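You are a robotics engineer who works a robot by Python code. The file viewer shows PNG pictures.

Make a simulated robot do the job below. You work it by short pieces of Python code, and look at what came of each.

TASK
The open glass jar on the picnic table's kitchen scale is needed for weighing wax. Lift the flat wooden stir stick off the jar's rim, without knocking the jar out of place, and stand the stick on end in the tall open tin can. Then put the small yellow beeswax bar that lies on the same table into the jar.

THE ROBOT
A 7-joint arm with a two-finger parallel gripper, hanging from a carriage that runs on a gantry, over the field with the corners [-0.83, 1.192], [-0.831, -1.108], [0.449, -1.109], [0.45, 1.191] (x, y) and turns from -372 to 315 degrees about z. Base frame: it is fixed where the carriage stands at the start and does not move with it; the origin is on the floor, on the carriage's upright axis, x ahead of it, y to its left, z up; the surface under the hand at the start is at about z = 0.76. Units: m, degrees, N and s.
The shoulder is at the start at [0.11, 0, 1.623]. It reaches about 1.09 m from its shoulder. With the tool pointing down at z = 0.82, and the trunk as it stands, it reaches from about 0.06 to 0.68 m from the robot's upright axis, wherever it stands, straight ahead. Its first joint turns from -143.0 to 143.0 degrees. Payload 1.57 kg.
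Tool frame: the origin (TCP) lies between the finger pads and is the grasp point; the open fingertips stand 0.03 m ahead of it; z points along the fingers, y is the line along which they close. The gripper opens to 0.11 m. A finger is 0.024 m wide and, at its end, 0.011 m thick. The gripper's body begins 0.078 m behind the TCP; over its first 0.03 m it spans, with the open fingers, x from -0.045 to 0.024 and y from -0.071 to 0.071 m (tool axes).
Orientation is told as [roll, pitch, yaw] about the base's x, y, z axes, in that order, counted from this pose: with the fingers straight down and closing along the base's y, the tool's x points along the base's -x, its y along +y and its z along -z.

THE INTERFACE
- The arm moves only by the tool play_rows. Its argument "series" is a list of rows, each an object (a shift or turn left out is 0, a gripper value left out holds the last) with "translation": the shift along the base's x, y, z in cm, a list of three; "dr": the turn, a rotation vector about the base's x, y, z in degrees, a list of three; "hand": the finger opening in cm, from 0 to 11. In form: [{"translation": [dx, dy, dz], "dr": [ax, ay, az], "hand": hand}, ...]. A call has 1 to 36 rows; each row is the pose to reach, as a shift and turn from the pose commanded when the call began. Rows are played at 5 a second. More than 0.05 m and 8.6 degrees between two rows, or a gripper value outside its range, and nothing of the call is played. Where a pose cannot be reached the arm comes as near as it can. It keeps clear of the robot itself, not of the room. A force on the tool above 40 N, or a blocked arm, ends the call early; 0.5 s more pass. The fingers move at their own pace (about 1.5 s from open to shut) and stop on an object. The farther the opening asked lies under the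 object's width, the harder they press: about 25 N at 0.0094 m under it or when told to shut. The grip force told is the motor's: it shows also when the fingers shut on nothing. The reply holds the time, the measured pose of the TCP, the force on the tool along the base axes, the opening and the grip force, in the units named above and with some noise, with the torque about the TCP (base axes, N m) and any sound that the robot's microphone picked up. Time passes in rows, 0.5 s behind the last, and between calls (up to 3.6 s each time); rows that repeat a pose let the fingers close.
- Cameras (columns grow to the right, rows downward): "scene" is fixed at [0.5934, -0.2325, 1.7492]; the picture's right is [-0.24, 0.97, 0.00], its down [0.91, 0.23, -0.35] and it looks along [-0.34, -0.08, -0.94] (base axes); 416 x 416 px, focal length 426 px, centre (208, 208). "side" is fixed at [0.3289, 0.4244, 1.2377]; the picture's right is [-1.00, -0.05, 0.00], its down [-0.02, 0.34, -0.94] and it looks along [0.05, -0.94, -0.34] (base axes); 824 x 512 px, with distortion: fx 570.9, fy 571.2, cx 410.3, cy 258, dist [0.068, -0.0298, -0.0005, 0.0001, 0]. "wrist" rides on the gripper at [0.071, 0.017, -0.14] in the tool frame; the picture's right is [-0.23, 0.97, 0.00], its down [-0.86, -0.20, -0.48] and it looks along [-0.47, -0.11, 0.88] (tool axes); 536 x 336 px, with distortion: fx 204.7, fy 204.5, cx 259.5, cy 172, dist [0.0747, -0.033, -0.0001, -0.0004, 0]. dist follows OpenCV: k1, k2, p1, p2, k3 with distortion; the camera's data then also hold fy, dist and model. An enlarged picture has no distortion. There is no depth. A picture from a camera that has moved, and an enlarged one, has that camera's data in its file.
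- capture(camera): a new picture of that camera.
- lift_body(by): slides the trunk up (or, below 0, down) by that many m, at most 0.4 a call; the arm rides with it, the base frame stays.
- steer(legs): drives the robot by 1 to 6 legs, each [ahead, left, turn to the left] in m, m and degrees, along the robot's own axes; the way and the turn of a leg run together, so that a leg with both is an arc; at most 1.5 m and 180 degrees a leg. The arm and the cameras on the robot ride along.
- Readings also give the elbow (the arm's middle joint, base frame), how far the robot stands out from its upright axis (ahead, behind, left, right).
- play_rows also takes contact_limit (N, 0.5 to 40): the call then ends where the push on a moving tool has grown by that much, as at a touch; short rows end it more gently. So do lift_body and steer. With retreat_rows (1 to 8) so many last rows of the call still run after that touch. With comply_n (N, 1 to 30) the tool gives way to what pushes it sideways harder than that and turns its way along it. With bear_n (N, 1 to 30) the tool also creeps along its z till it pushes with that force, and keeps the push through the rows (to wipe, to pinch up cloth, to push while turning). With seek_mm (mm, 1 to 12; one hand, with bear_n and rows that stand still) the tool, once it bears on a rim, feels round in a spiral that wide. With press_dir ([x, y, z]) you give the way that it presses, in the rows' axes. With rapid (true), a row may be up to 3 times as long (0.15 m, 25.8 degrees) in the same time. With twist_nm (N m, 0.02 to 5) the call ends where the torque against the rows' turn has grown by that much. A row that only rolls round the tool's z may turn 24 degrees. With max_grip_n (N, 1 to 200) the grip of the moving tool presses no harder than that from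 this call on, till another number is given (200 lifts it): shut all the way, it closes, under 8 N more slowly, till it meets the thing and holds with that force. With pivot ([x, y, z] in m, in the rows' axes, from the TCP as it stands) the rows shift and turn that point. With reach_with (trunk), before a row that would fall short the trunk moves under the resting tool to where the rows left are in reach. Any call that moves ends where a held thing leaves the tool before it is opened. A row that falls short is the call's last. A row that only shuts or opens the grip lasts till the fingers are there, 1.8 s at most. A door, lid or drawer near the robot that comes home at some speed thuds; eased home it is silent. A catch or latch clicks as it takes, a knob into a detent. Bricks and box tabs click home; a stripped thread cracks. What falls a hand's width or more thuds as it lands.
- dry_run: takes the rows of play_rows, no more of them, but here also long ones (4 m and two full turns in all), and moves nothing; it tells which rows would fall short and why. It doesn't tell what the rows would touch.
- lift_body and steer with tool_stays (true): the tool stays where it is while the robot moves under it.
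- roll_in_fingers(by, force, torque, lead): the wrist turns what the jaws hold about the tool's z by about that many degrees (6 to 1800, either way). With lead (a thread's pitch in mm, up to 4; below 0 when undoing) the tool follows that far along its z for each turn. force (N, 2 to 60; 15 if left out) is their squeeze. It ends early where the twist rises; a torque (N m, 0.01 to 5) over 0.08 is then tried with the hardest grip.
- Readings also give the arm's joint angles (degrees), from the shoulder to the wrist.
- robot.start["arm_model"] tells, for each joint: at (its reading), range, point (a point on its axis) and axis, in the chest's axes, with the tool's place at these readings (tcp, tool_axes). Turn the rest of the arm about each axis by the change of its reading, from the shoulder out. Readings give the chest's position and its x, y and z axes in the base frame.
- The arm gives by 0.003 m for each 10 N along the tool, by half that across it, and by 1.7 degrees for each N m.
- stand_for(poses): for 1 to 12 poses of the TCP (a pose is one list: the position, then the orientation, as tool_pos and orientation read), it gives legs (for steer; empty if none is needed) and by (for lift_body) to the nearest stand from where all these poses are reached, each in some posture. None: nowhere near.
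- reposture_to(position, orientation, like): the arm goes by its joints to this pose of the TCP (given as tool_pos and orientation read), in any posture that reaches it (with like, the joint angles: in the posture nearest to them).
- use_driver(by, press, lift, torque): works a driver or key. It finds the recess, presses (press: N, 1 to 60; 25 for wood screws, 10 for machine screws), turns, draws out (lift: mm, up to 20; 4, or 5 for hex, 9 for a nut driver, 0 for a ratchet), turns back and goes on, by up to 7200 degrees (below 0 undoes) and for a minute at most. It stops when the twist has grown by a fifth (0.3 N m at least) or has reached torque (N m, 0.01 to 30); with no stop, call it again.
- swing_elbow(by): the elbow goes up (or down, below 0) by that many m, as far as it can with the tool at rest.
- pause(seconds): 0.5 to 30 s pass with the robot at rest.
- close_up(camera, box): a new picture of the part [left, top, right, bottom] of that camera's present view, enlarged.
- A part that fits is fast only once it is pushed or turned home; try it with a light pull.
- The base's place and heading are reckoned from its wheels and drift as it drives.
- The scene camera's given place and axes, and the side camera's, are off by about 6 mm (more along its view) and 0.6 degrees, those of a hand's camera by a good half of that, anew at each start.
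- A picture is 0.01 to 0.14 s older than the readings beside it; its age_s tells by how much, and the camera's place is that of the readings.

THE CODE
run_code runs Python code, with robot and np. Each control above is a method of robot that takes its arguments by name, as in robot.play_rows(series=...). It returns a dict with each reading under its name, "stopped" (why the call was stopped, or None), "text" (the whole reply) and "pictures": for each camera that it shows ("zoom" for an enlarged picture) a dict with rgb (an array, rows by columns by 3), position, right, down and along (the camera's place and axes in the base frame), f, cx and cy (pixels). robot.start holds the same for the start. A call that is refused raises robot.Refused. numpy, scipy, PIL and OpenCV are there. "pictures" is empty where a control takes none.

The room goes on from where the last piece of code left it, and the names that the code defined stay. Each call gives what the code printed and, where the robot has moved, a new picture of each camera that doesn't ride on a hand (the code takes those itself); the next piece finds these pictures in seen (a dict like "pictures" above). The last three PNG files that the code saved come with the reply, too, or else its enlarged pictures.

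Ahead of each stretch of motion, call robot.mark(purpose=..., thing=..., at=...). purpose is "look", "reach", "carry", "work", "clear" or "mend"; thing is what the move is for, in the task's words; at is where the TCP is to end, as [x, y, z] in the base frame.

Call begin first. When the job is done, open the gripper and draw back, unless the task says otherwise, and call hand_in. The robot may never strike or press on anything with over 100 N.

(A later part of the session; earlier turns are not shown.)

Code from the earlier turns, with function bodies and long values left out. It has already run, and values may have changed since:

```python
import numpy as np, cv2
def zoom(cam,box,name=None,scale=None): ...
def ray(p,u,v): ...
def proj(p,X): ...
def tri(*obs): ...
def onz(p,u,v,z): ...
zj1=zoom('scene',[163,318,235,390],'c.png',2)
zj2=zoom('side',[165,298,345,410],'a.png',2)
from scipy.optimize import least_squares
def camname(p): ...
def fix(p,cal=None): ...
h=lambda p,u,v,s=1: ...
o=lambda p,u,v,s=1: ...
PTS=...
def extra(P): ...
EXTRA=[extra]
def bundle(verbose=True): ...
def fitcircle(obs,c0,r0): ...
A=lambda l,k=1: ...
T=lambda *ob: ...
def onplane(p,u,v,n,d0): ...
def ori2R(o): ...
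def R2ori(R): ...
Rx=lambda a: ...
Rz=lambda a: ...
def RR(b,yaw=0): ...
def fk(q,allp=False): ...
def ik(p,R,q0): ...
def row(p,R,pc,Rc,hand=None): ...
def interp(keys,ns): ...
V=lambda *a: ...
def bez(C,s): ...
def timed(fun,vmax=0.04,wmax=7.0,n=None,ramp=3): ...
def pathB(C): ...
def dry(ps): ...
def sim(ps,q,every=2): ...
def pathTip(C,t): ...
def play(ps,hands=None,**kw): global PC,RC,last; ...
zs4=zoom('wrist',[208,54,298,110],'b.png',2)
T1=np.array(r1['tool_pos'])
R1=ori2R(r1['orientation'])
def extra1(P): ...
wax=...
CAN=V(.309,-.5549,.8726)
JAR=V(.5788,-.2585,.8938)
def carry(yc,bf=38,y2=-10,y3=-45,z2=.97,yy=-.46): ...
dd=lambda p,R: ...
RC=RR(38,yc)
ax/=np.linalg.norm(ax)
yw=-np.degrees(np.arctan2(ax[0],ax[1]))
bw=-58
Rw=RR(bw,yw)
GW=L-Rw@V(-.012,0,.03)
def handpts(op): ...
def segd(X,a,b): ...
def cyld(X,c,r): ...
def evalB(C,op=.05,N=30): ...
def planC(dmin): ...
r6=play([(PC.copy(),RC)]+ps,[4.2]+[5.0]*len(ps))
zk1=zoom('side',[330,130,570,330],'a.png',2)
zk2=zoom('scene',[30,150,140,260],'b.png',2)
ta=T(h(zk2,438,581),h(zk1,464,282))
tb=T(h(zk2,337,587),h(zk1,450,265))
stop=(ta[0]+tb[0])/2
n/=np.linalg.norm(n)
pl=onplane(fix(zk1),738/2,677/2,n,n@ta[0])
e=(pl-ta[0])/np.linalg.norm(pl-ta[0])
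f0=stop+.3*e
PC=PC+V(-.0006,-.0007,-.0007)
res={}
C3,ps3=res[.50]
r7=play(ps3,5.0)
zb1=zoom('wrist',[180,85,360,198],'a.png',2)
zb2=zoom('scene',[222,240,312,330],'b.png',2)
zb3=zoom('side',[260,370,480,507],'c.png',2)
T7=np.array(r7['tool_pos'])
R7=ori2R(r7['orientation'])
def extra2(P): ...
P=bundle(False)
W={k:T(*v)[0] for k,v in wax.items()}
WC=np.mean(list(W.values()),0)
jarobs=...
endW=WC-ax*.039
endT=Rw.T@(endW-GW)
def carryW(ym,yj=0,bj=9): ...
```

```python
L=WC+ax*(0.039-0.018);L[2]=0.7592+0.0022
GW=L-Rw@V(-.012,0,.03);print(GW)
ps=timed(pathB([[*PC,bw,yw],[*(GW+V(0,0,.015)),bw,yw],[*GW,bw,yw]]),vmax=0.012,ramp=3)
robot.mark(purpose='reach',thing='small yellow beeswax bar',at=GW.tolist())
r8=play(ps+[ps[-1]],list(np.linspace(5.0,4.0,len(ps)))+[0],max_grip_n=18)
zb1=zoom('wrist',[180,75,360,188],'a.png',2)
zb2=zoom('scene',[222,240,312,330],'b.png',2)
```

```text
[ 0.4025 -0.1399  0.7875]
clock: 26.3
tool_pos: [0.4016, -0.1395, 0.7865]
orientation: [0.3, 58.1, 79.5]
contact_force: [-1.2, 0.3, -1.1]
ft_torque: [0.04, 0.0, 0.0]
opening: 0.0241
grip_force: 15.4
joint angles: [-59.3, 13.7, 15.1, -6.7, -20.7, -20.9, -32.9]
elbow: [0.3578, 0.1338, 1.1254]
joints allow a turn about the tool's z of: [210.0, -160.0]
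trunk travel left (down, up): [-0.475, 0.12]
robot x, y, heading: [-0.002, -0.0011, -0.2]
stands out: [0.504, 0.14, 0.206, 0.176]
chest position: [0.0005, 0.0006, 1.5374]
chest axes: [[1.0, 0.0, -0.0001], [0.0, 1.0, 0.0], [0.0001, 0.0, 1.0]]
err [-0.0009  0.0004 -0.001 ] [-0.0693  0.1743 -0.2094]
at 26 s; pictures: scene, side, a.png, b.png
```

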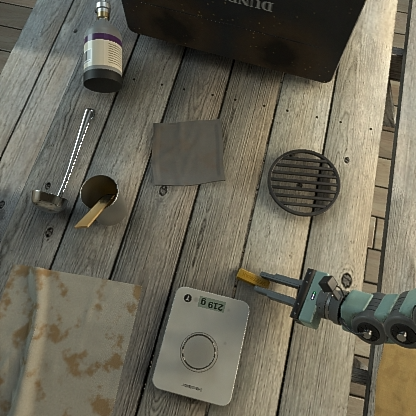

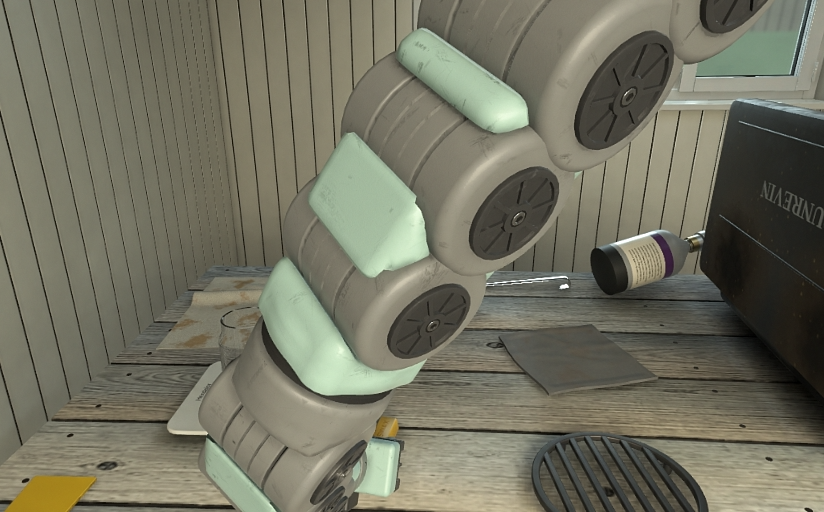

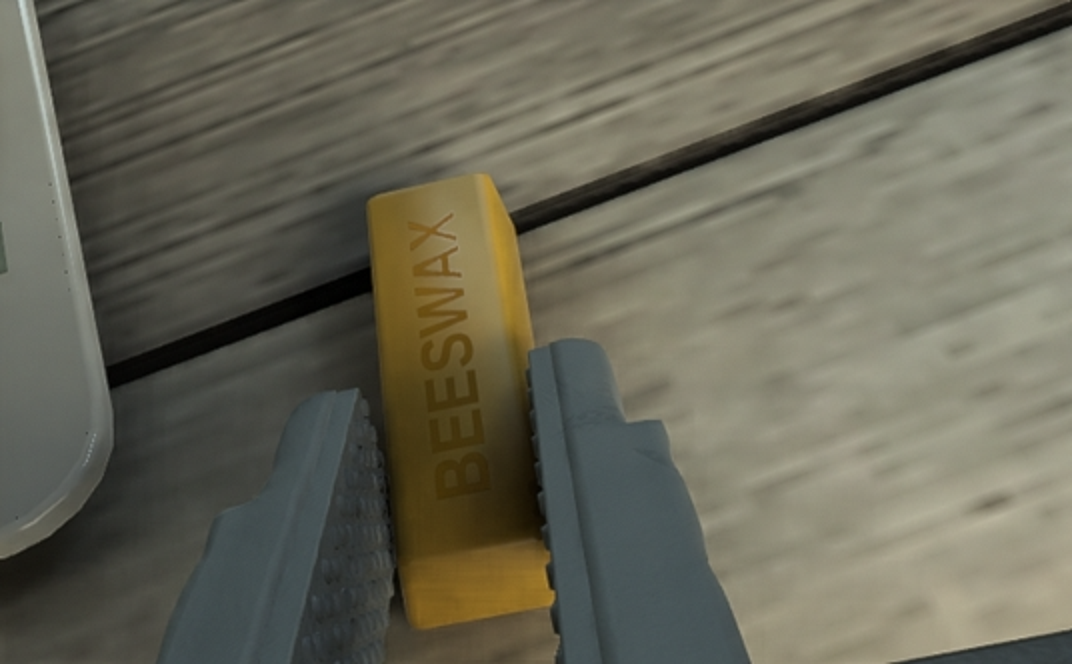

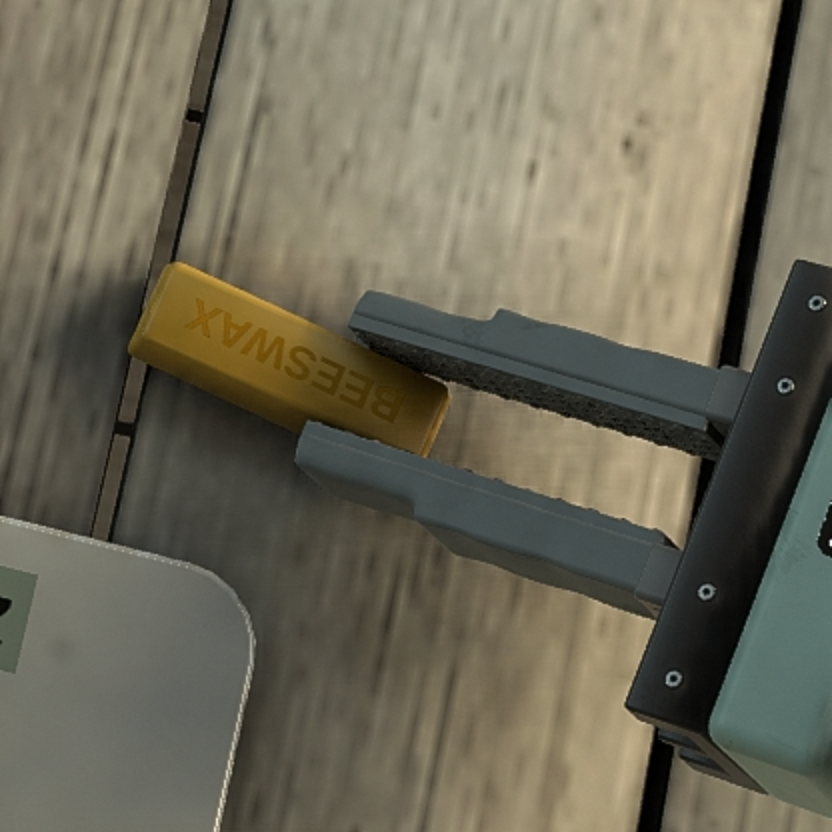

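```python
PC=PC+V(-.0004,.0001,-.0005)
JAR=V(.5786,-.2592,.8934)
endW=WC-ax*.039+V(-.0005,0,0);endT=RC.T@(endW-PC)
barT=np.array([RC.T@(W[k]+V(-.0005,0,0)-PC) for k in W])
ym=-27;bj=9
C4=[[*endW,bw,yw],[endW[0],endW[1],.87,bw,yw],[.47,-.21,.95,bw,(yw+ym)/2],[.60,-.25,.945,bw+8,ym],[.585,-.268,.93,-15,ym],[JAR[0],JAR[1]-.008,.915,bj,0]]
ps4=timed(pathTip(C4,endT),vmax=.03,wmax=6)
cl=[(cyld(p+barT@R.T,JAR,.037).min(),cyld(p+R@V(-.008,0,.027)-V(0,0,.064),JAR,.037+.015),cyld(p+handpts(.024)@R.T,JAR,.037).min(),segd(p+handpts(.024)@R.T,f0,stop).min()) for p,R in ps4]
print(np.min(cl,0));d=dry(ps4+[(ps4[-1][0]-V(0,0,.09),ps4[-1][1])]);print(d)
if d.startswith('every') and np.min(cl)>0.01:
    robot.mark(purpose='carry',thing='small yellow beeswax bar',at=[.5786,-.263,.905])
    r9=play(ps4)
    zd1=zoom('wrist',[180,75,360,188],'a.png',2)
    zd2=zoom('side',[130,210,350,347],'b.png',2)
    zd3=zoom('scene',[140,296,260,416],'c.png',2)
```

```text
[0.0186 0.0057 0.0529 0.2175]
every row is in reach
at 26 s; pictures: scene, side
```

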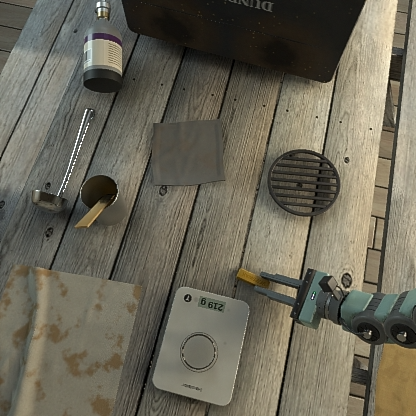

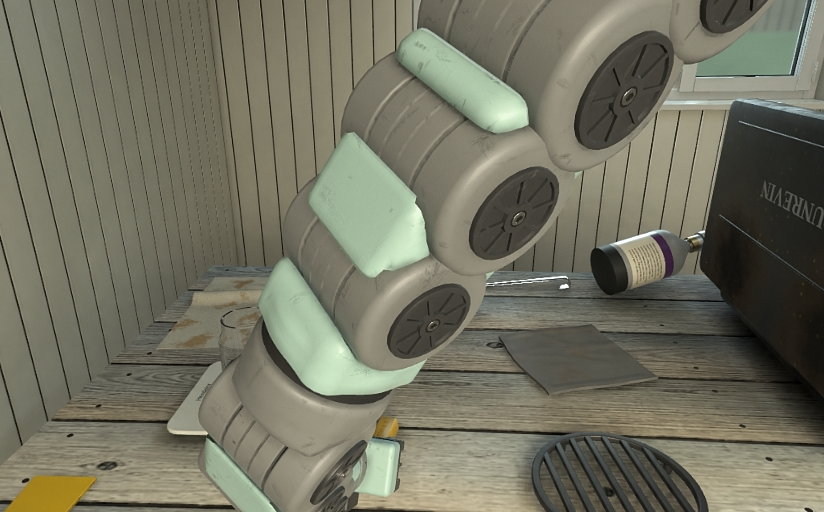

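```python
C4[3][2]=.953;C4[4][2]=.936
ps4=timed(pathTip(C4,endT),vmax=.03,wmax=6)
cl=[(cyld(p+barT@R.T,JAR,.037).min(),cyld(p+R@V(-.008,0,.027)-V(0,0,.064),JAR,.037+.015)) for p,R in ps4]
print(np.min(cl,0));d=dry(ps4+[(ps4[-1][0]-V(0,0,.09),ps4[-1][1])]);print(d)
if d.startswith('every'):
    robot.mark(purpose='carry',thing='small yellow beeswax bar',at=[.5786,-.263,.905])
    r9=play(ps4)
    zd1=zoom('wrist',[180,75,360,188],'a.png',2)
    zd2=zoom('side',[130,210,350,347],'b.png',2)
    zd3=zoom('scene',[140,296,260,416],'c.png',2)
```

```text
[0.0186 0.0096]
every row is in reach
clock: 31.7
tool_pos: [0.5784, -0.255, 0.996]
orientation: [-0.1, -9.0, 90.0]
contact_force: [0.5, -0.5, -0.6]
ft_torque: [0.05, 0.01, 0.01]
opening: 0.0241
grip_force: 15.3
joint angles: [-2.4, 35.1, 29.2, -14.1, -10.0, -16.5, -137.2]
elbow: [0.4781, -0.2148, 1.4405]
joints allow a turn about the tool's z of: [310.0, -40.0]
trunk travel left (down, up): [-0.475, 0.12]
robot x, y, heading: [-0.002, -0.0011, -0.2]
stands out: [0.644, 0.14, 0.1, 0.374]
chest position: [0.0005, 0.0006, 1.5371]
chest axes: [[1.0, 0.0, 0.0], [0.0, 1.0, 0.0], [0.0, 0.0, 1.0]]
err [-0.0003 -0.0005  0.0004] [-0.     -0.0988 -0.0156]
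at 32 s; pictures: scene, side, a.png, b.png, c.png
```

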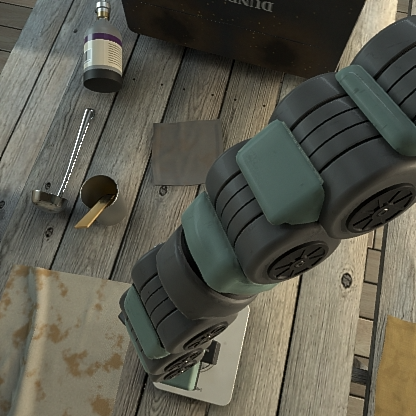

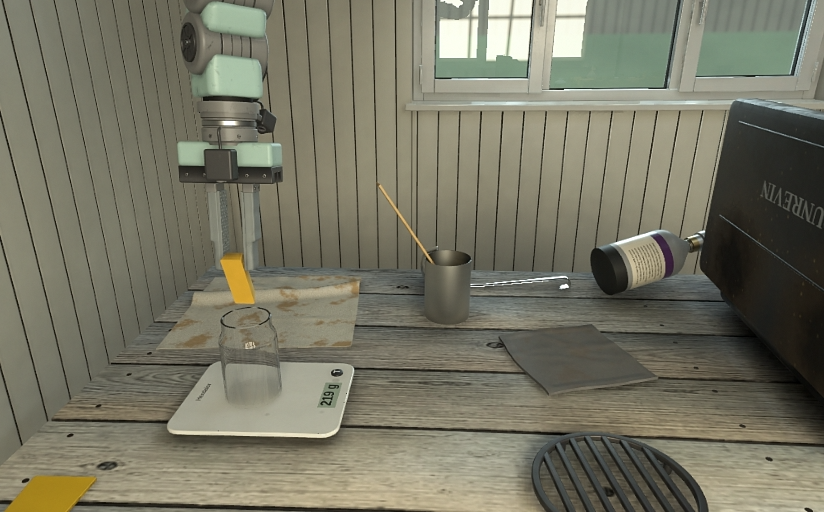

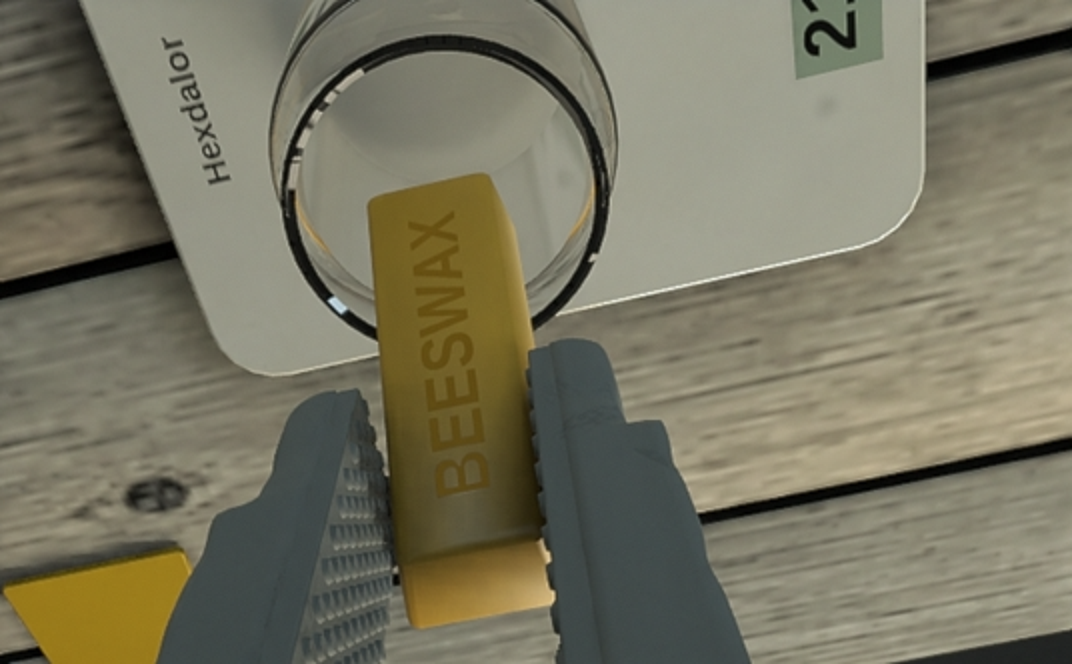

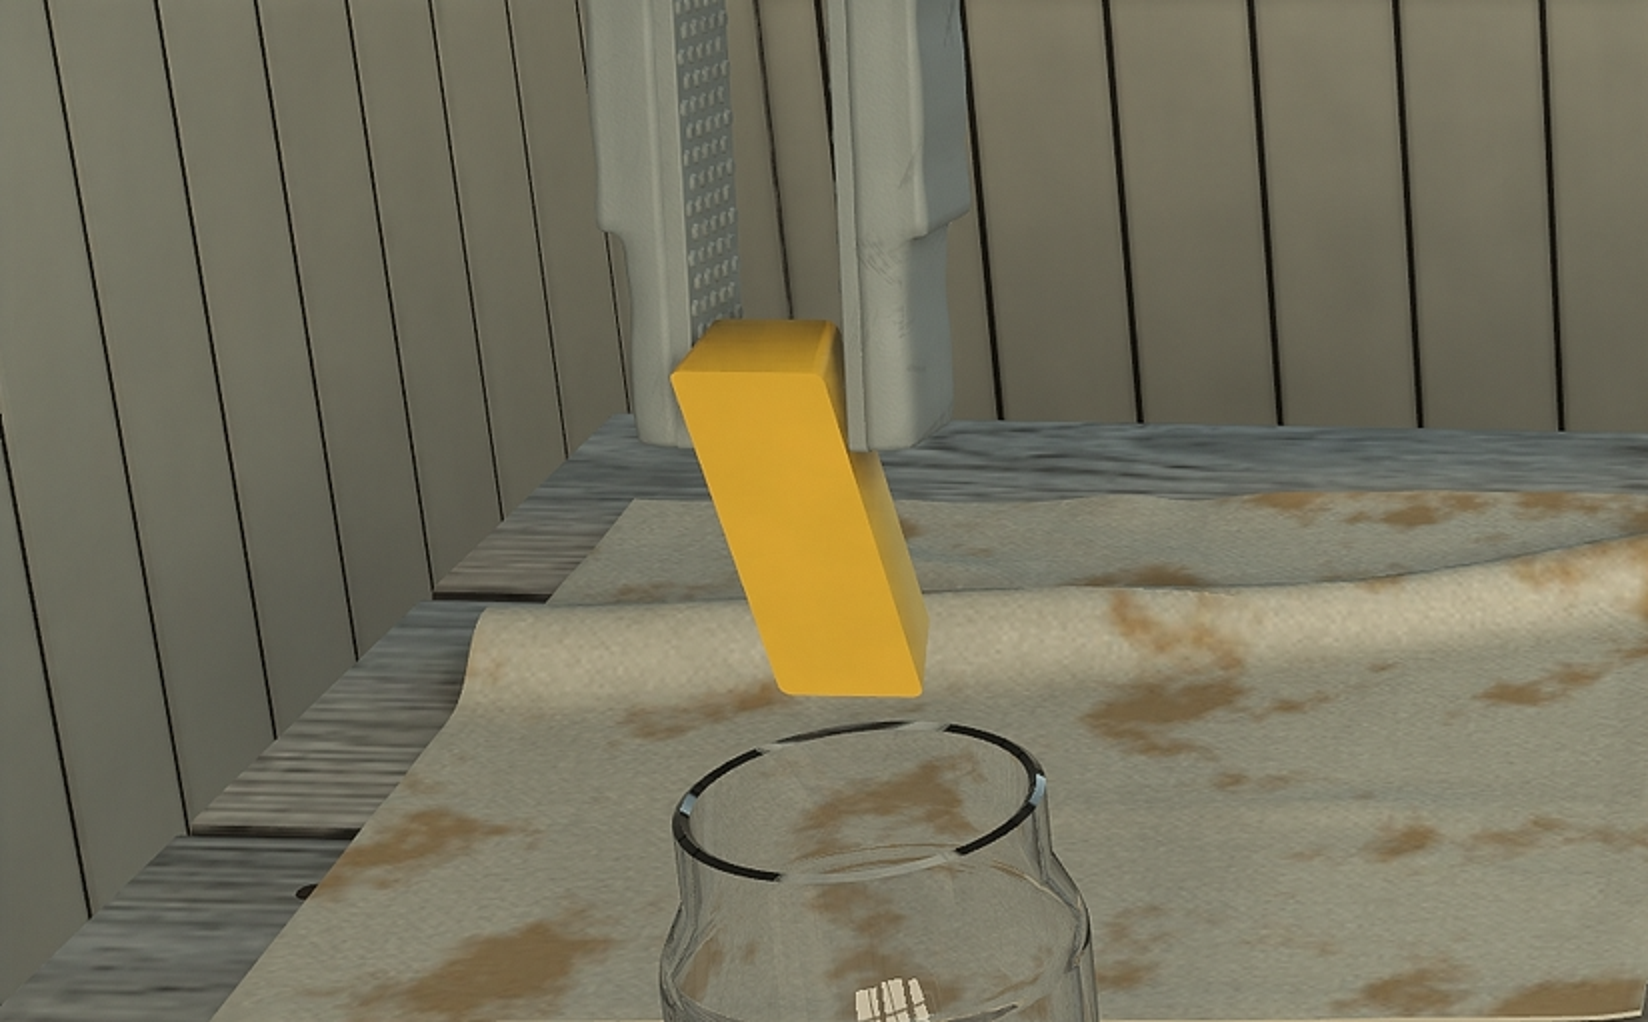

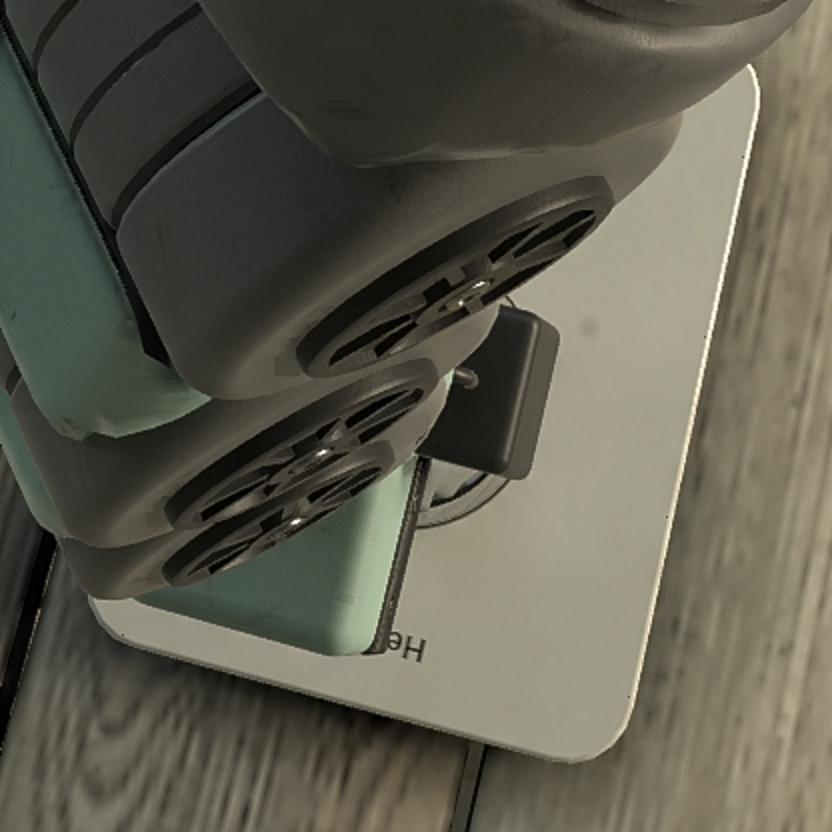

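```python
T9=np.array(r9['tool_pos']);R9=ori2R(r9['orientation'])
j9=[(zd1,A([(445,51),(363,73),(296,200),(597,190),(376,326),(533,317),(540,83),(318,268),(580,260)],2)),(zd2,A([(685,822),(1035,782),(778,872),(955,848),(945,731),(763,752)],2))]
print(fitcircle(j9,JAR,.029));print(fitcircle(jarobs+j9,JAR,.029))
X=np.array([onz(fix(zd1),*q,JAR[2]) for q in j9[0][1]])
s=least_squares(lambda c:np.linalg.norm(X[:,:2]-c[:2],axis=1)-c[2],[*JAR[:2],.029]);print('wrist only',s.x)
n=R9[:,0]
for q in [(640,440),(633,410),(631,330),(632,290),(622,238),(598,225),(690,445),(685,350),(850,448),(840,320),(905,445),(912,410),(908,330),(912,240),(925,232)]:
    print(q,R9.T@(onplane(fix(zd2),q[0]/2,q[1]/2,n,n@T9-0.011)-T9))
for q in [(953,405),(948,330),(947,228),(970,205)]:
    print('far',q,R9.T@(onplane(fix(zd2),q[0]/2,q[1]/2,n,n@T9+0.010)-T9))
for q in [(600,346),(612,375),(625,420),(662,421),(300,403),(285,430),(262,495),(215,516),(358,390),(529,351)]:
    print('w',q,R9.T@(onplane(fix(zd1),q[0]/2,q[1]/2,n,n@T9+0.011)-T9))
print(T9+barT@R9.T-JAR)
```

```text
(array([ 0.5785, -0.2597,  0.8937,  0.0292]), np.float64(3.037110938167292))
(array([ 0.5786, -0.2593,  0.8934,  0.0292]), np.float64(2.5606847693370542))
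wrist only [ 0.5783 -0.2597  0.029 ]
(640, 440) [-0.011  -0.0236  0.0286]
(633, 410) [-0.011  -0.0245  0.0235]
(631, 330) [-0.011  -0.024   0.0099]
(632, 290) [-0.011  -0.0235  0.0031]
(622, 238) [-0.011  -0.0246 -0.0056]
(598, 225) [-0.011  -0.0285 -0.0077]
(690, 445) [-0.011  -0.0152  0.0293]
(685, 350) [-0.011  -0.0151  0.0131]
(850, 448) [-0.011   0.0119  0.0293]
(840, 320) [-0.011   0.0113  0.0076]
(905, 445) [-0.011   0.0213  0.0286]
(912, 410) [-0.011   0.0227  0.0226]
(908, 330) [-0.011   0.0227  0.0091]
(912, 240) [-0.011   0.0241 -0.0061]
(925, 232) [-0.011   0.0263 -0.0075]
far (953, 405) [0.01   0.0229 0.0263]
far (948, 330) [0.01   0.0226 0.0132]
far (947, 228) [ 0.01    0.0232 -0.0045]
far (970, 205) [ 0.01    0.0274 -0.0085]
w (600, 346) [0.011  0.0221 0.0292]
w (612, 375) [0.011  0.0226 0.0164]
w (625, 420) [ 0.011   0.0225 -0.    ]
w (662, 421) [ 0.011   0.0268 -0.0028]
w (300, 403) [ 0.011  -0.0236  0.0332]
w (285, 430) [ 0.011  -0.0245  0.0229]
w (262, 495) [ 0.011  -0.0243  0.0007]
w (215, 516) [ 0.011  -0.03   -0.0028]
w (358, 390) [ 0.011  -0.0145  0.0333]
w (529, 351) [0.011  0.0118 0.0339]
[[-0.0105 -0.0146  0.0272]
 [ 0.01   -0.015   0.0272]
 [-0.0105  0.0136  0.0945]
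 [ 0.0101  0.0134  0.0943]
 [ 0.0124 -0.0009  0.019 ]
 [-0.0129 -0.0005  0.0193]
 [ 0.0125  0.029   0.0905]
 [-0.0126  0.029   0.0908]]
at 32 s; pictures: none, as the robot has not moved
```

```python
JC=V(.5784,-.2596,.8934)
PC=PC+V(-.0002,-.0003,.0002)
Rj=RR(6,0);fc=V(0,-.0008,.018)
Pin=JC-V(0,0,.013)-Rj@fc      # fingertips 25 mm under the rim
Pup=Pin+V(0,0,.030)
ps5=timed(pathB([[*PC,9,0],[Pup[0],PC[1]-.001,PC[2]-.03,8.5,0],[Pup[0],Pup[1],Pup[2]+.02,6.3,0],[*Pup,6,0]]),vmax=.018,ramp=3)
edges=[(0,2),(1,3),(4,6),(5,7),(0,5),(1,4),(2,7),(3,6)]
barD=np.array([barT[a]+(barT[b]-barT[a])*s for a,b in edges for s in np.linspace(0,1,20)])
for p,R in ps5+[(Pup-V(0,0,z),Rj) for z in(.01,.02,.03)]:
    X=p+barD@R.T-JC;rr=np.hypot(X[:,0],X[:,1]);a=(X[:,2]<.002)&(X[:,2]>-.03);b=X[:,2]<=-.03
    print(p,rr[a].max().round(4) if a.any() else None,rr[b].max().round(4) if b.any() else None)
robot.mark(purpose='carry',thing='small yellow beeswax bar',at=Pin.tolist())
r10=play(ps5)
ze1=zoom('wrist',[180,85,340,185],'a.png',2)
ze2=zoom('side',[150,270,370,420],'b.png',2)
```

```text
[ 0.5784 -0.255   0.9916] None None
[ 0.5781 -0.2555  0.9831] None None
[ 0.5779 -0.2569  0.9705] 0.02 None
[ 0.5777 -0.2592  0.9537] 0.0236 None
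[ 0.5776 -0.2608  0.941 ] 0.0259 0.0214
[ 0.5776 -0.2614  0.9325] 0.0239 0.0269
[ 0.5776 -0.2615  0.9283] 0.0226 0.027
[ 0.5776 -0.2615  0.9183] 0.0216 0.027
[ 0.5776 -0.2615  0.9083] 0.0259 0.027
[ 0.5776 -0.2615  0.8983] 0.0259 0.027
clock: 33.5
tool_pos: [0.5778, -0.2614, 0.93]
orientation: [-0.2, -6.0, 89.9]
contact_force: [0.6, -0.1, -0.6]
ft_torque: [-0.04, -0.01, -0.02]
opening: 0.0241
grip_force: 15.5
joint angles: [-2.5, 30.3, 25.1, -12.0, 4.8, -15.7, -141.1]
elbow: [0.4883, -0.1954, 1.3754]
joints allow a turn about the tool's z of: [310.0, -40.0]
trunk travel left (down, up): [-0.475, 0.12]
robot x, y, heading: [-0.002, -0.0011, -0.2]
stands out: [0.642, 0.14, 0.1, 0.373]
chest position: [0.0005, 0.0007, 1.5373]
chest axes: [[1.0, 0.0, 0.0], [0.0, 1.0, 0.0001], [0.0, -0.0001, 1.0]]
err [0.0002 0.0001 0.0017] [-0.0002 -0.1989 -0.1209]
at 34 s; pictures: scene, side, a.png, b.png
```

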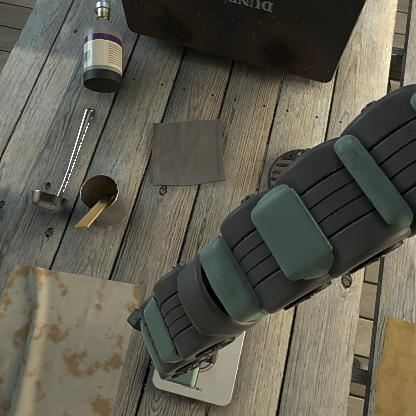

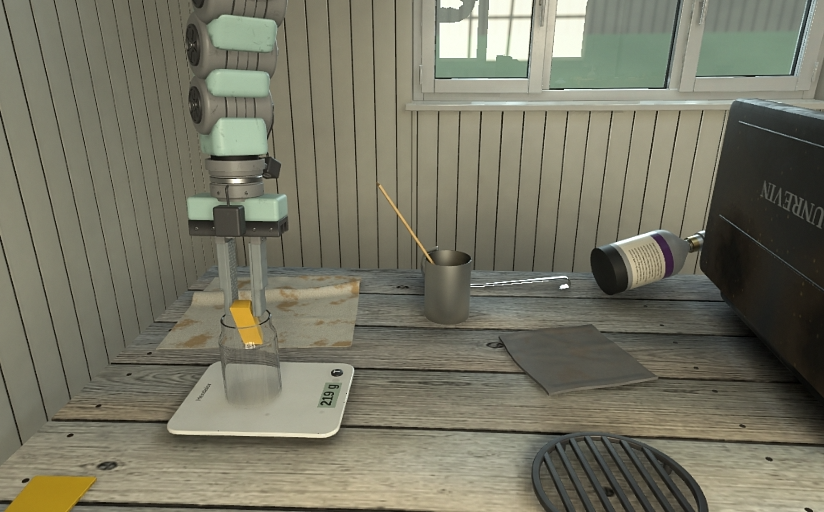

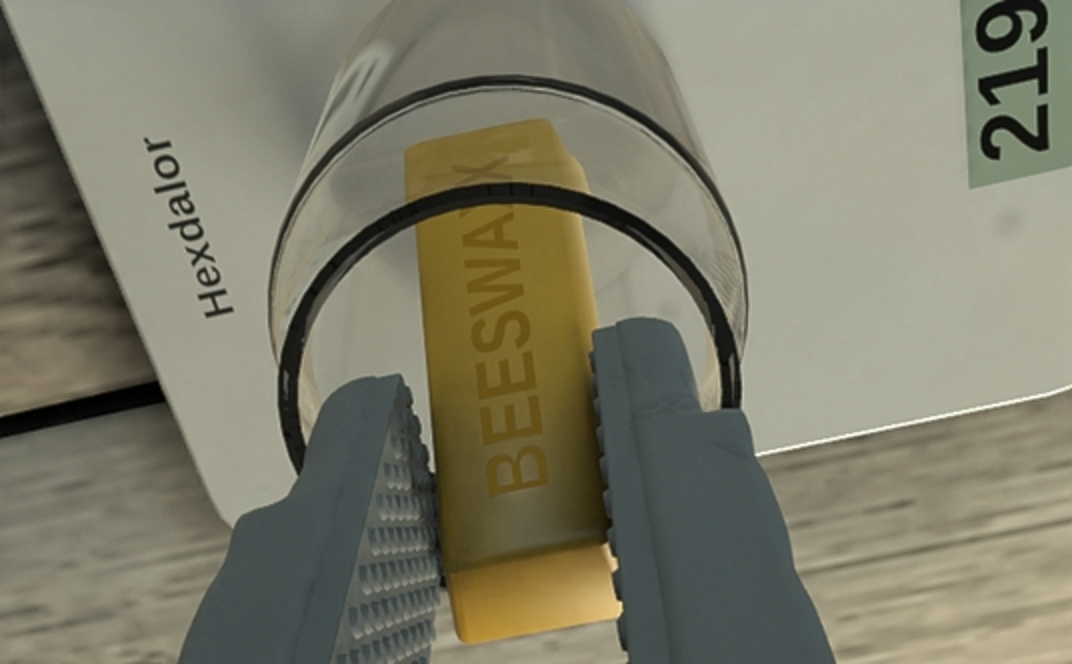

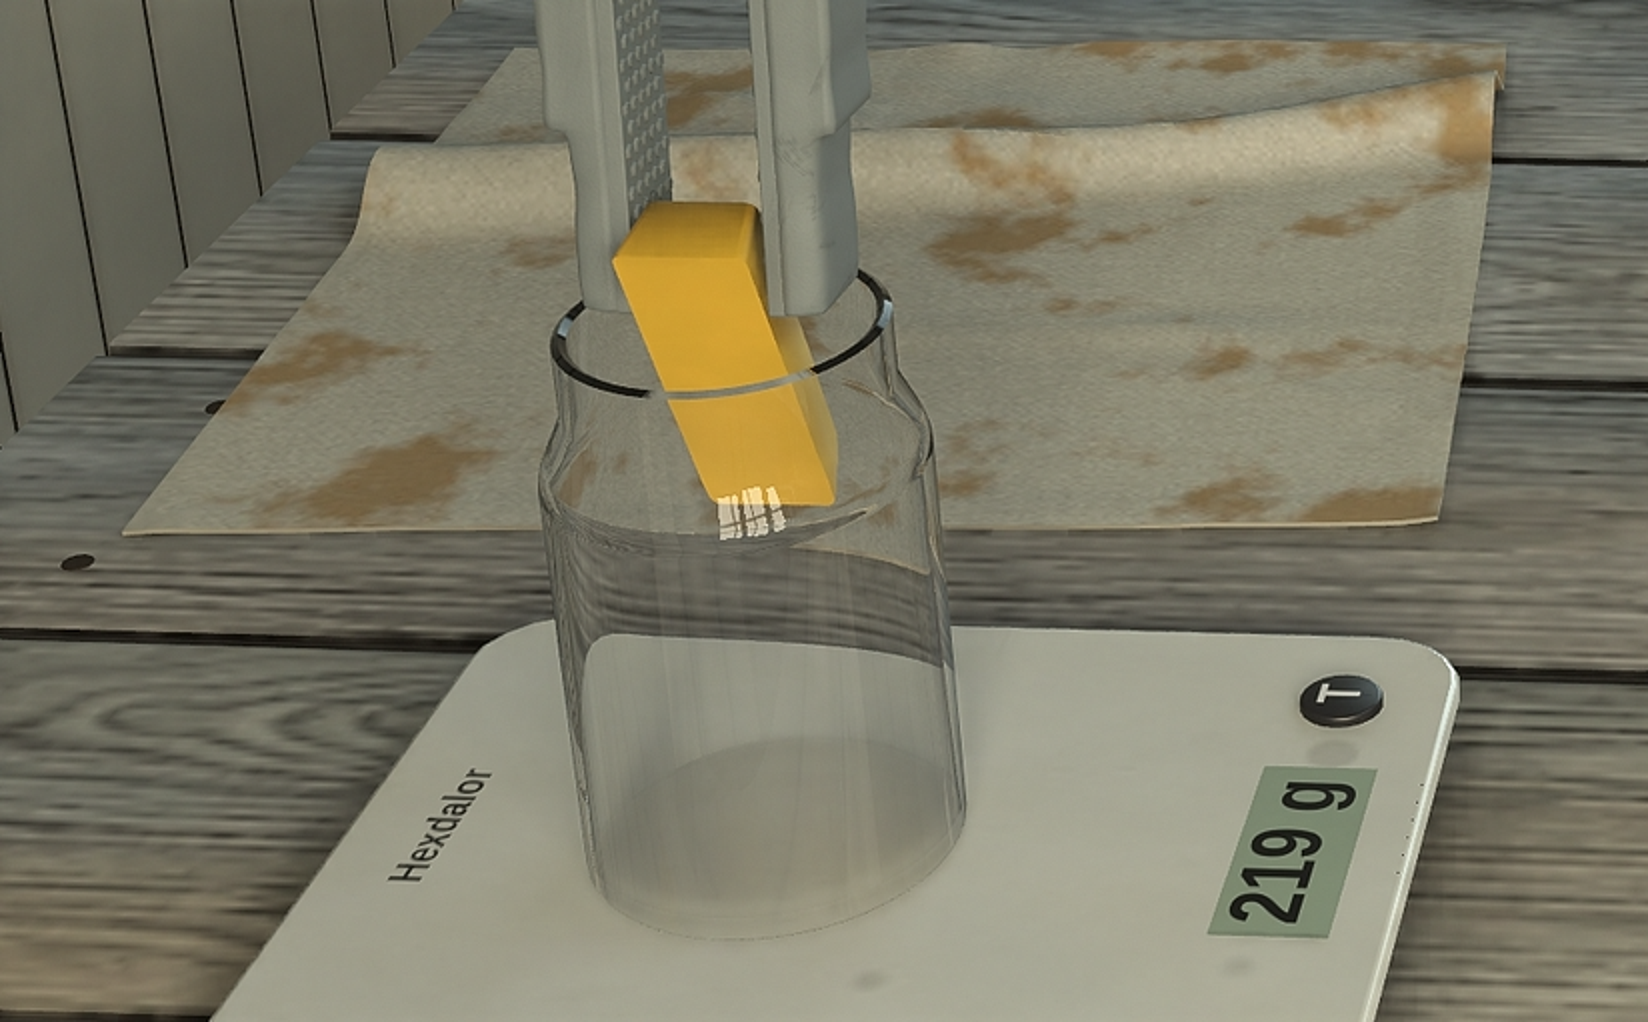

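```python
Ta=np.array(r10['tool_pos']);Ra=ori2R(r10['orientation'])
X=np.array([onz(fix(ze1),*q,JAR[2]) for q in A([(298,400),(305,345),(345,275),(415,224),(510,203),(583,214),(660,261),(710,335),(722,400)],2)])
s=least_squares(lambda c:np.linalg.norm(X[:,:2]-c[:2],axis=1)-c[2],[*JAR[:2],.029]);print('wrist jar',s.x,np.abs(s.fun).max())
n=Ra[:,0]
for q in [(320,410),(688,350)]: print(onplane(fix(ze1),q[0]/2,q[1]/2,n,n@Ta+0.011))
for q,dx in [((580,280),-.011),((858,260),.011),((828,280),-.011)]: print(onplane(fix(ze2),q[0]/2,q[1]/2,n,n@Ta+dx))
print(onz(fix(ze2),551/2,342/2,JAR[2]),onz(fix(ze2),893/2,310/2,JAR[2]))
print([onplane(fix(ze2),q[0]/2,q[1]/2,n,n@Ta-0.0232) for q in[(611,261),(744,262)]])
print([robot.capture(camera='wrist').get('tool_pos') for i in range(3)])
```

```text
wrist jar [ 0.5785 -0.2582  0.029 ] 0.00014321300527735462
[ 0.6007 -0.2699  0.9051]
[ 0.5539 -0.2706  0.9123]
[ 0.6013 -0.248   0.9077]
[ 0.5545 -0.2696  0.9027]
[ 0.5535 -0.2481  0.9088]
[ 0.6093 -0.2501  0.8934] [ 0.5477 -0.2669  0.8934]
[array([ 0.5902, -0.2368,  0.9173]), array([ 0.5651, -0.2368,  0.9177])]
[None, None, None]
at 34 s; pictures: none, as the robot has not moved
```

```python
ps=[(PC+V(.0008*min(1,z/.006),.0003*min(1,z/.006),-z),RC) for z in(.004,.009,.014,.019,.024,.028,.0305)]
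r11=play(ps,contact_limit=3.0)
ze1=zoom('wrist',[170,100,350,212],'a.png',2)
ze2=zoom('side',[150,270,370,420],'b.png',2)
```

```text
clock: 35.3
tool_pos: [0.5798, -0.2601, 0.8984]
orientation: [-0.1, -6.1, 89.9]
contact_force: [-0.1, 0.4, 0.8]
ft_torque: [0.0, 0.01, -0.01]
opening: 0.0241
grip_force: 14.8
joint angles: [0.4, 28.0, 21.5, -10.6, 11.4, -16.0, -141.4]
elbow: [0.4889, -0.1946, 1.3413]
joints allow a turn about the tool's z of: [310.0, -60.0]
trunk travel left (down, up): [-0.475, 0.12]
robot x, y, heading: [-0.002, -0.0011, -0.2]
stands out: [0.643, 0.14, 0.1, 0.372]
chest position: [0.0004, 0.0006, 1.5373]
chest axes: [[1.0, 0.0, -0.0001], [0.0, 1.0, 0.0], [0.0001, 0.0, 1.0]]
err [0.0014 0.0011 0.0006] [ 0.0999 -0.0995 -0.1105]
at 35 s; pictures: scene, side, a.png, b.png
```

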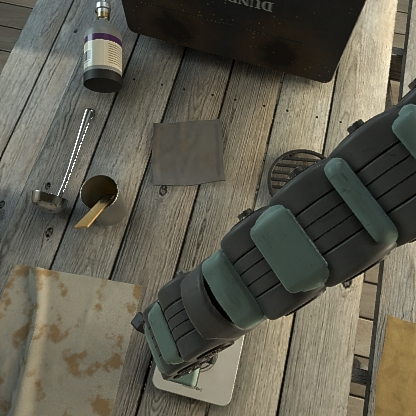

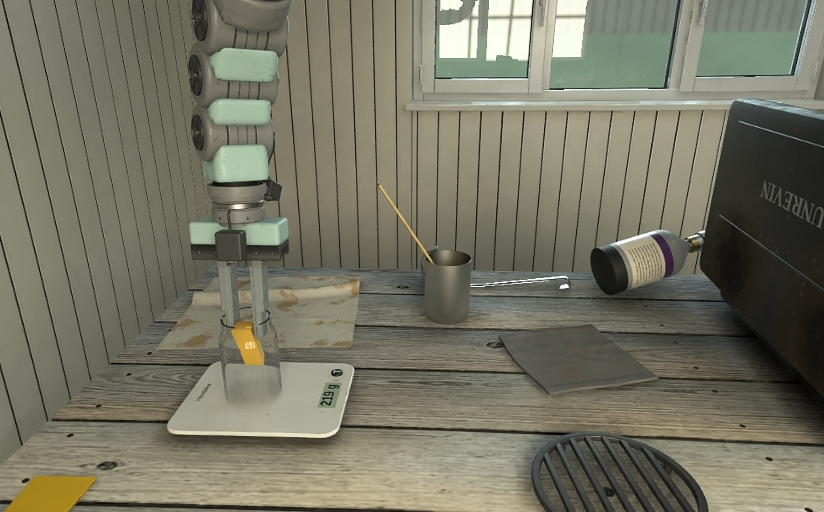

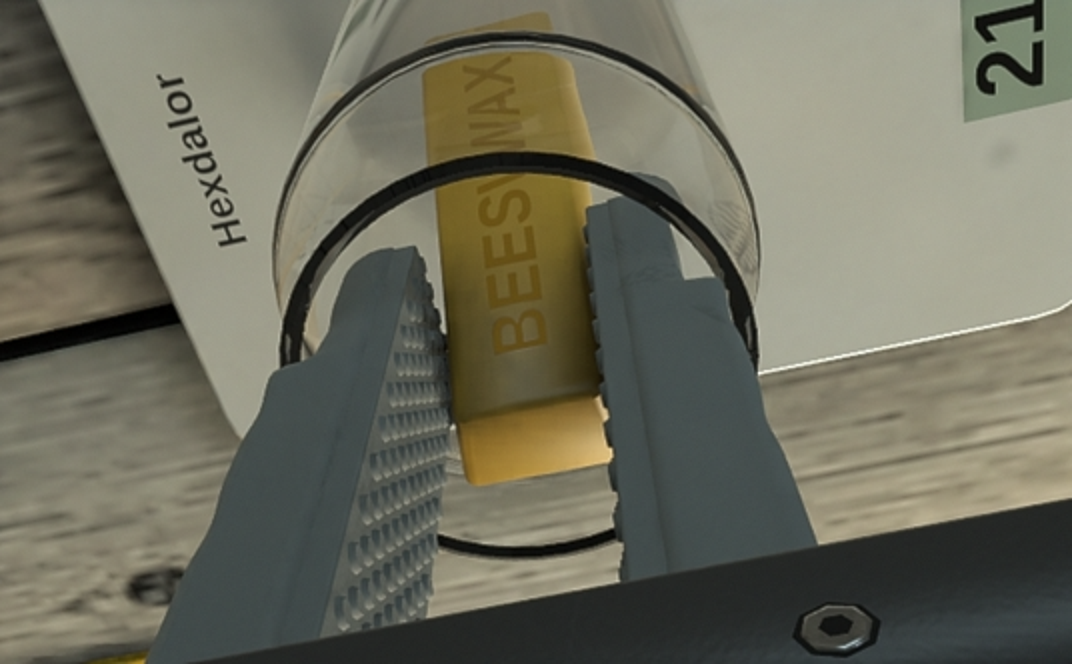

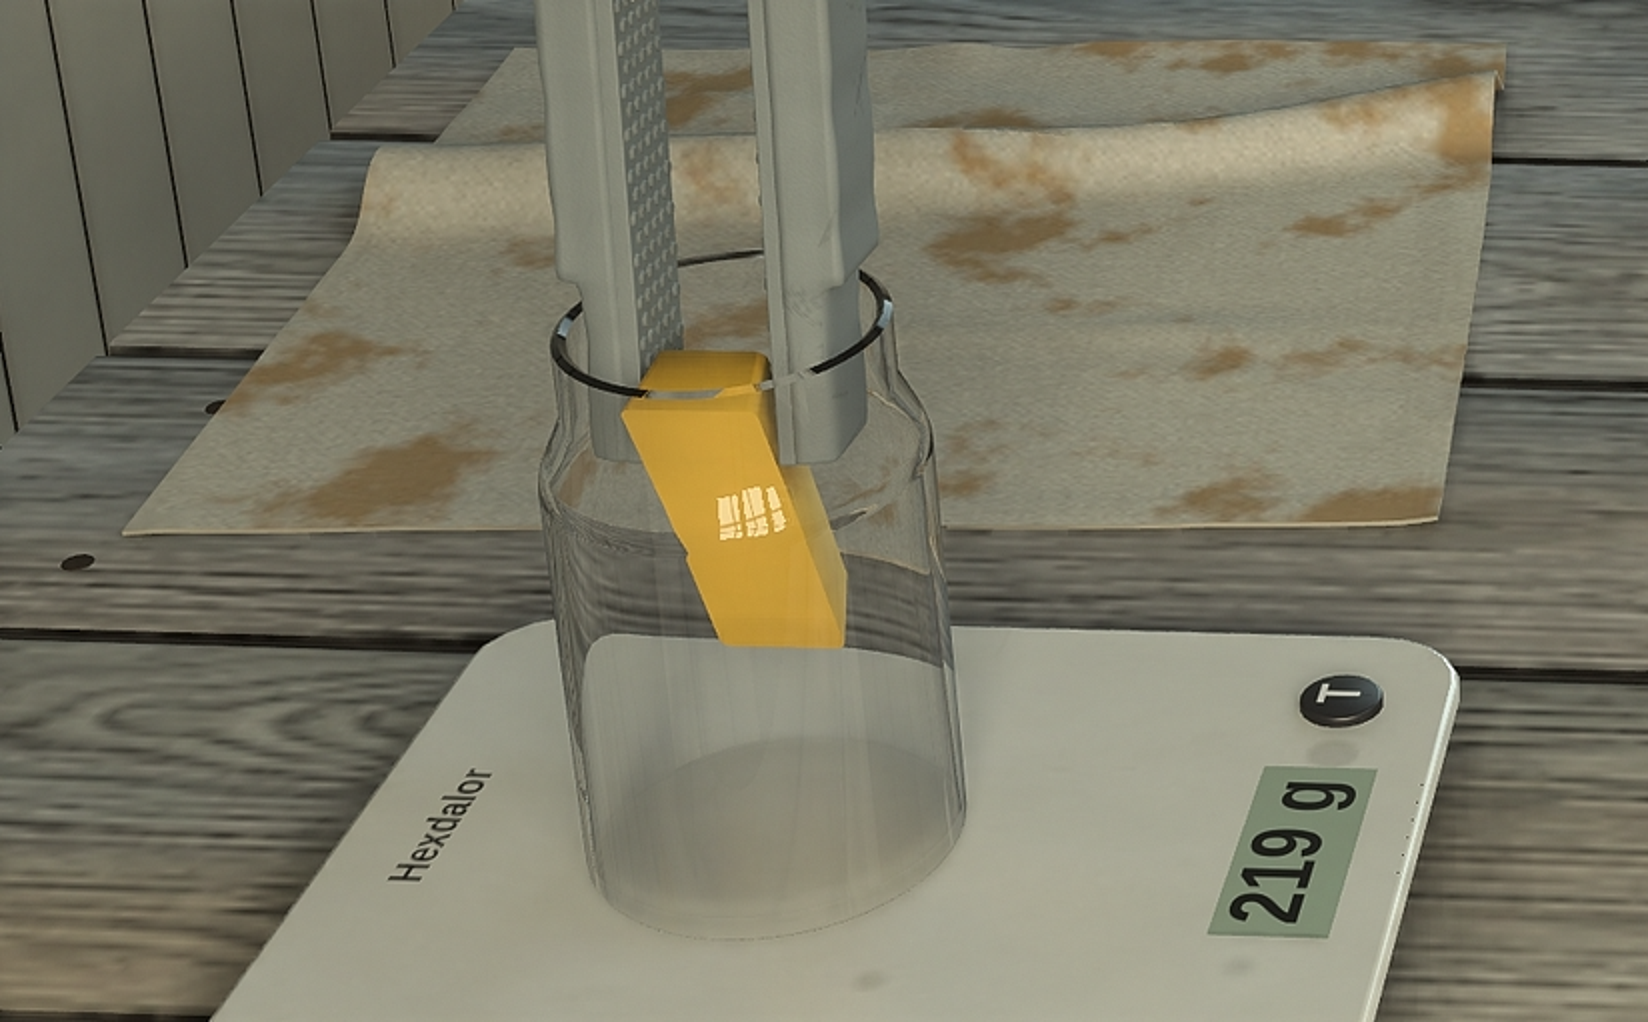

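```python
n=RC[:,0]
for q,dx in [((590,425),-.011),((867,405),.011)]: print(onplane(fix(ze2),q[0]/2,q[1]/2,n,n@PC+dx))
robot.mark(purpose='clear',thing='small yellow beeswax bar',at=[.565,-.30,1.02])
r12=play([(PC.copy(),RC)],2.75)
ze1=zoom('wrist',[170,60,350,212],'a.png',2)
ze2=zoom('side',[150,270,370,420],'b.png',2)
```

```text
[ 0.6029 -0.2479  0.8769]
[ 0.5555 -0.2694  0.8712]
clock: 36.1
tool_pos: [0.5803, -0.2602, 0.8989]
orientation: [-0.2, -6.1, 89.9]
contact_force: [0.0, -0.4, 0.6]
mean force: [0.09, -0.13, 0.07]
ft_torque: [0.0, -0.04, 0.02]
opening: 0.0271
grip_force: 0.0
joint angles: [0.4, 28.0, 21.5, -10.7, 11.4, -15.9, -141.5]
elbow: [0.4889, -0.1946, 1.3413]
joints allow a turn about the tool's z of: [310.0, -60.0]
trunk travel left (down, up): [-0.475, 0.12]
robot x, y, heading: [-0.002, -0.0011, -0.2]
stands out: [0.643, 0.14, 0.1, 0.372]
chest position: [0.0005, 0.0006, 1.5373]
chest axes: [[1.0, 0.0, 0.0], [0.0, 1.0, 0.0], [0.0, 0.0, 1.0]]
err [0.0019 0.001  0.0011] [ 0.0998 -0.199  -0.1211]
at 36 s; pictures: scene, side, a.png, b.png
```

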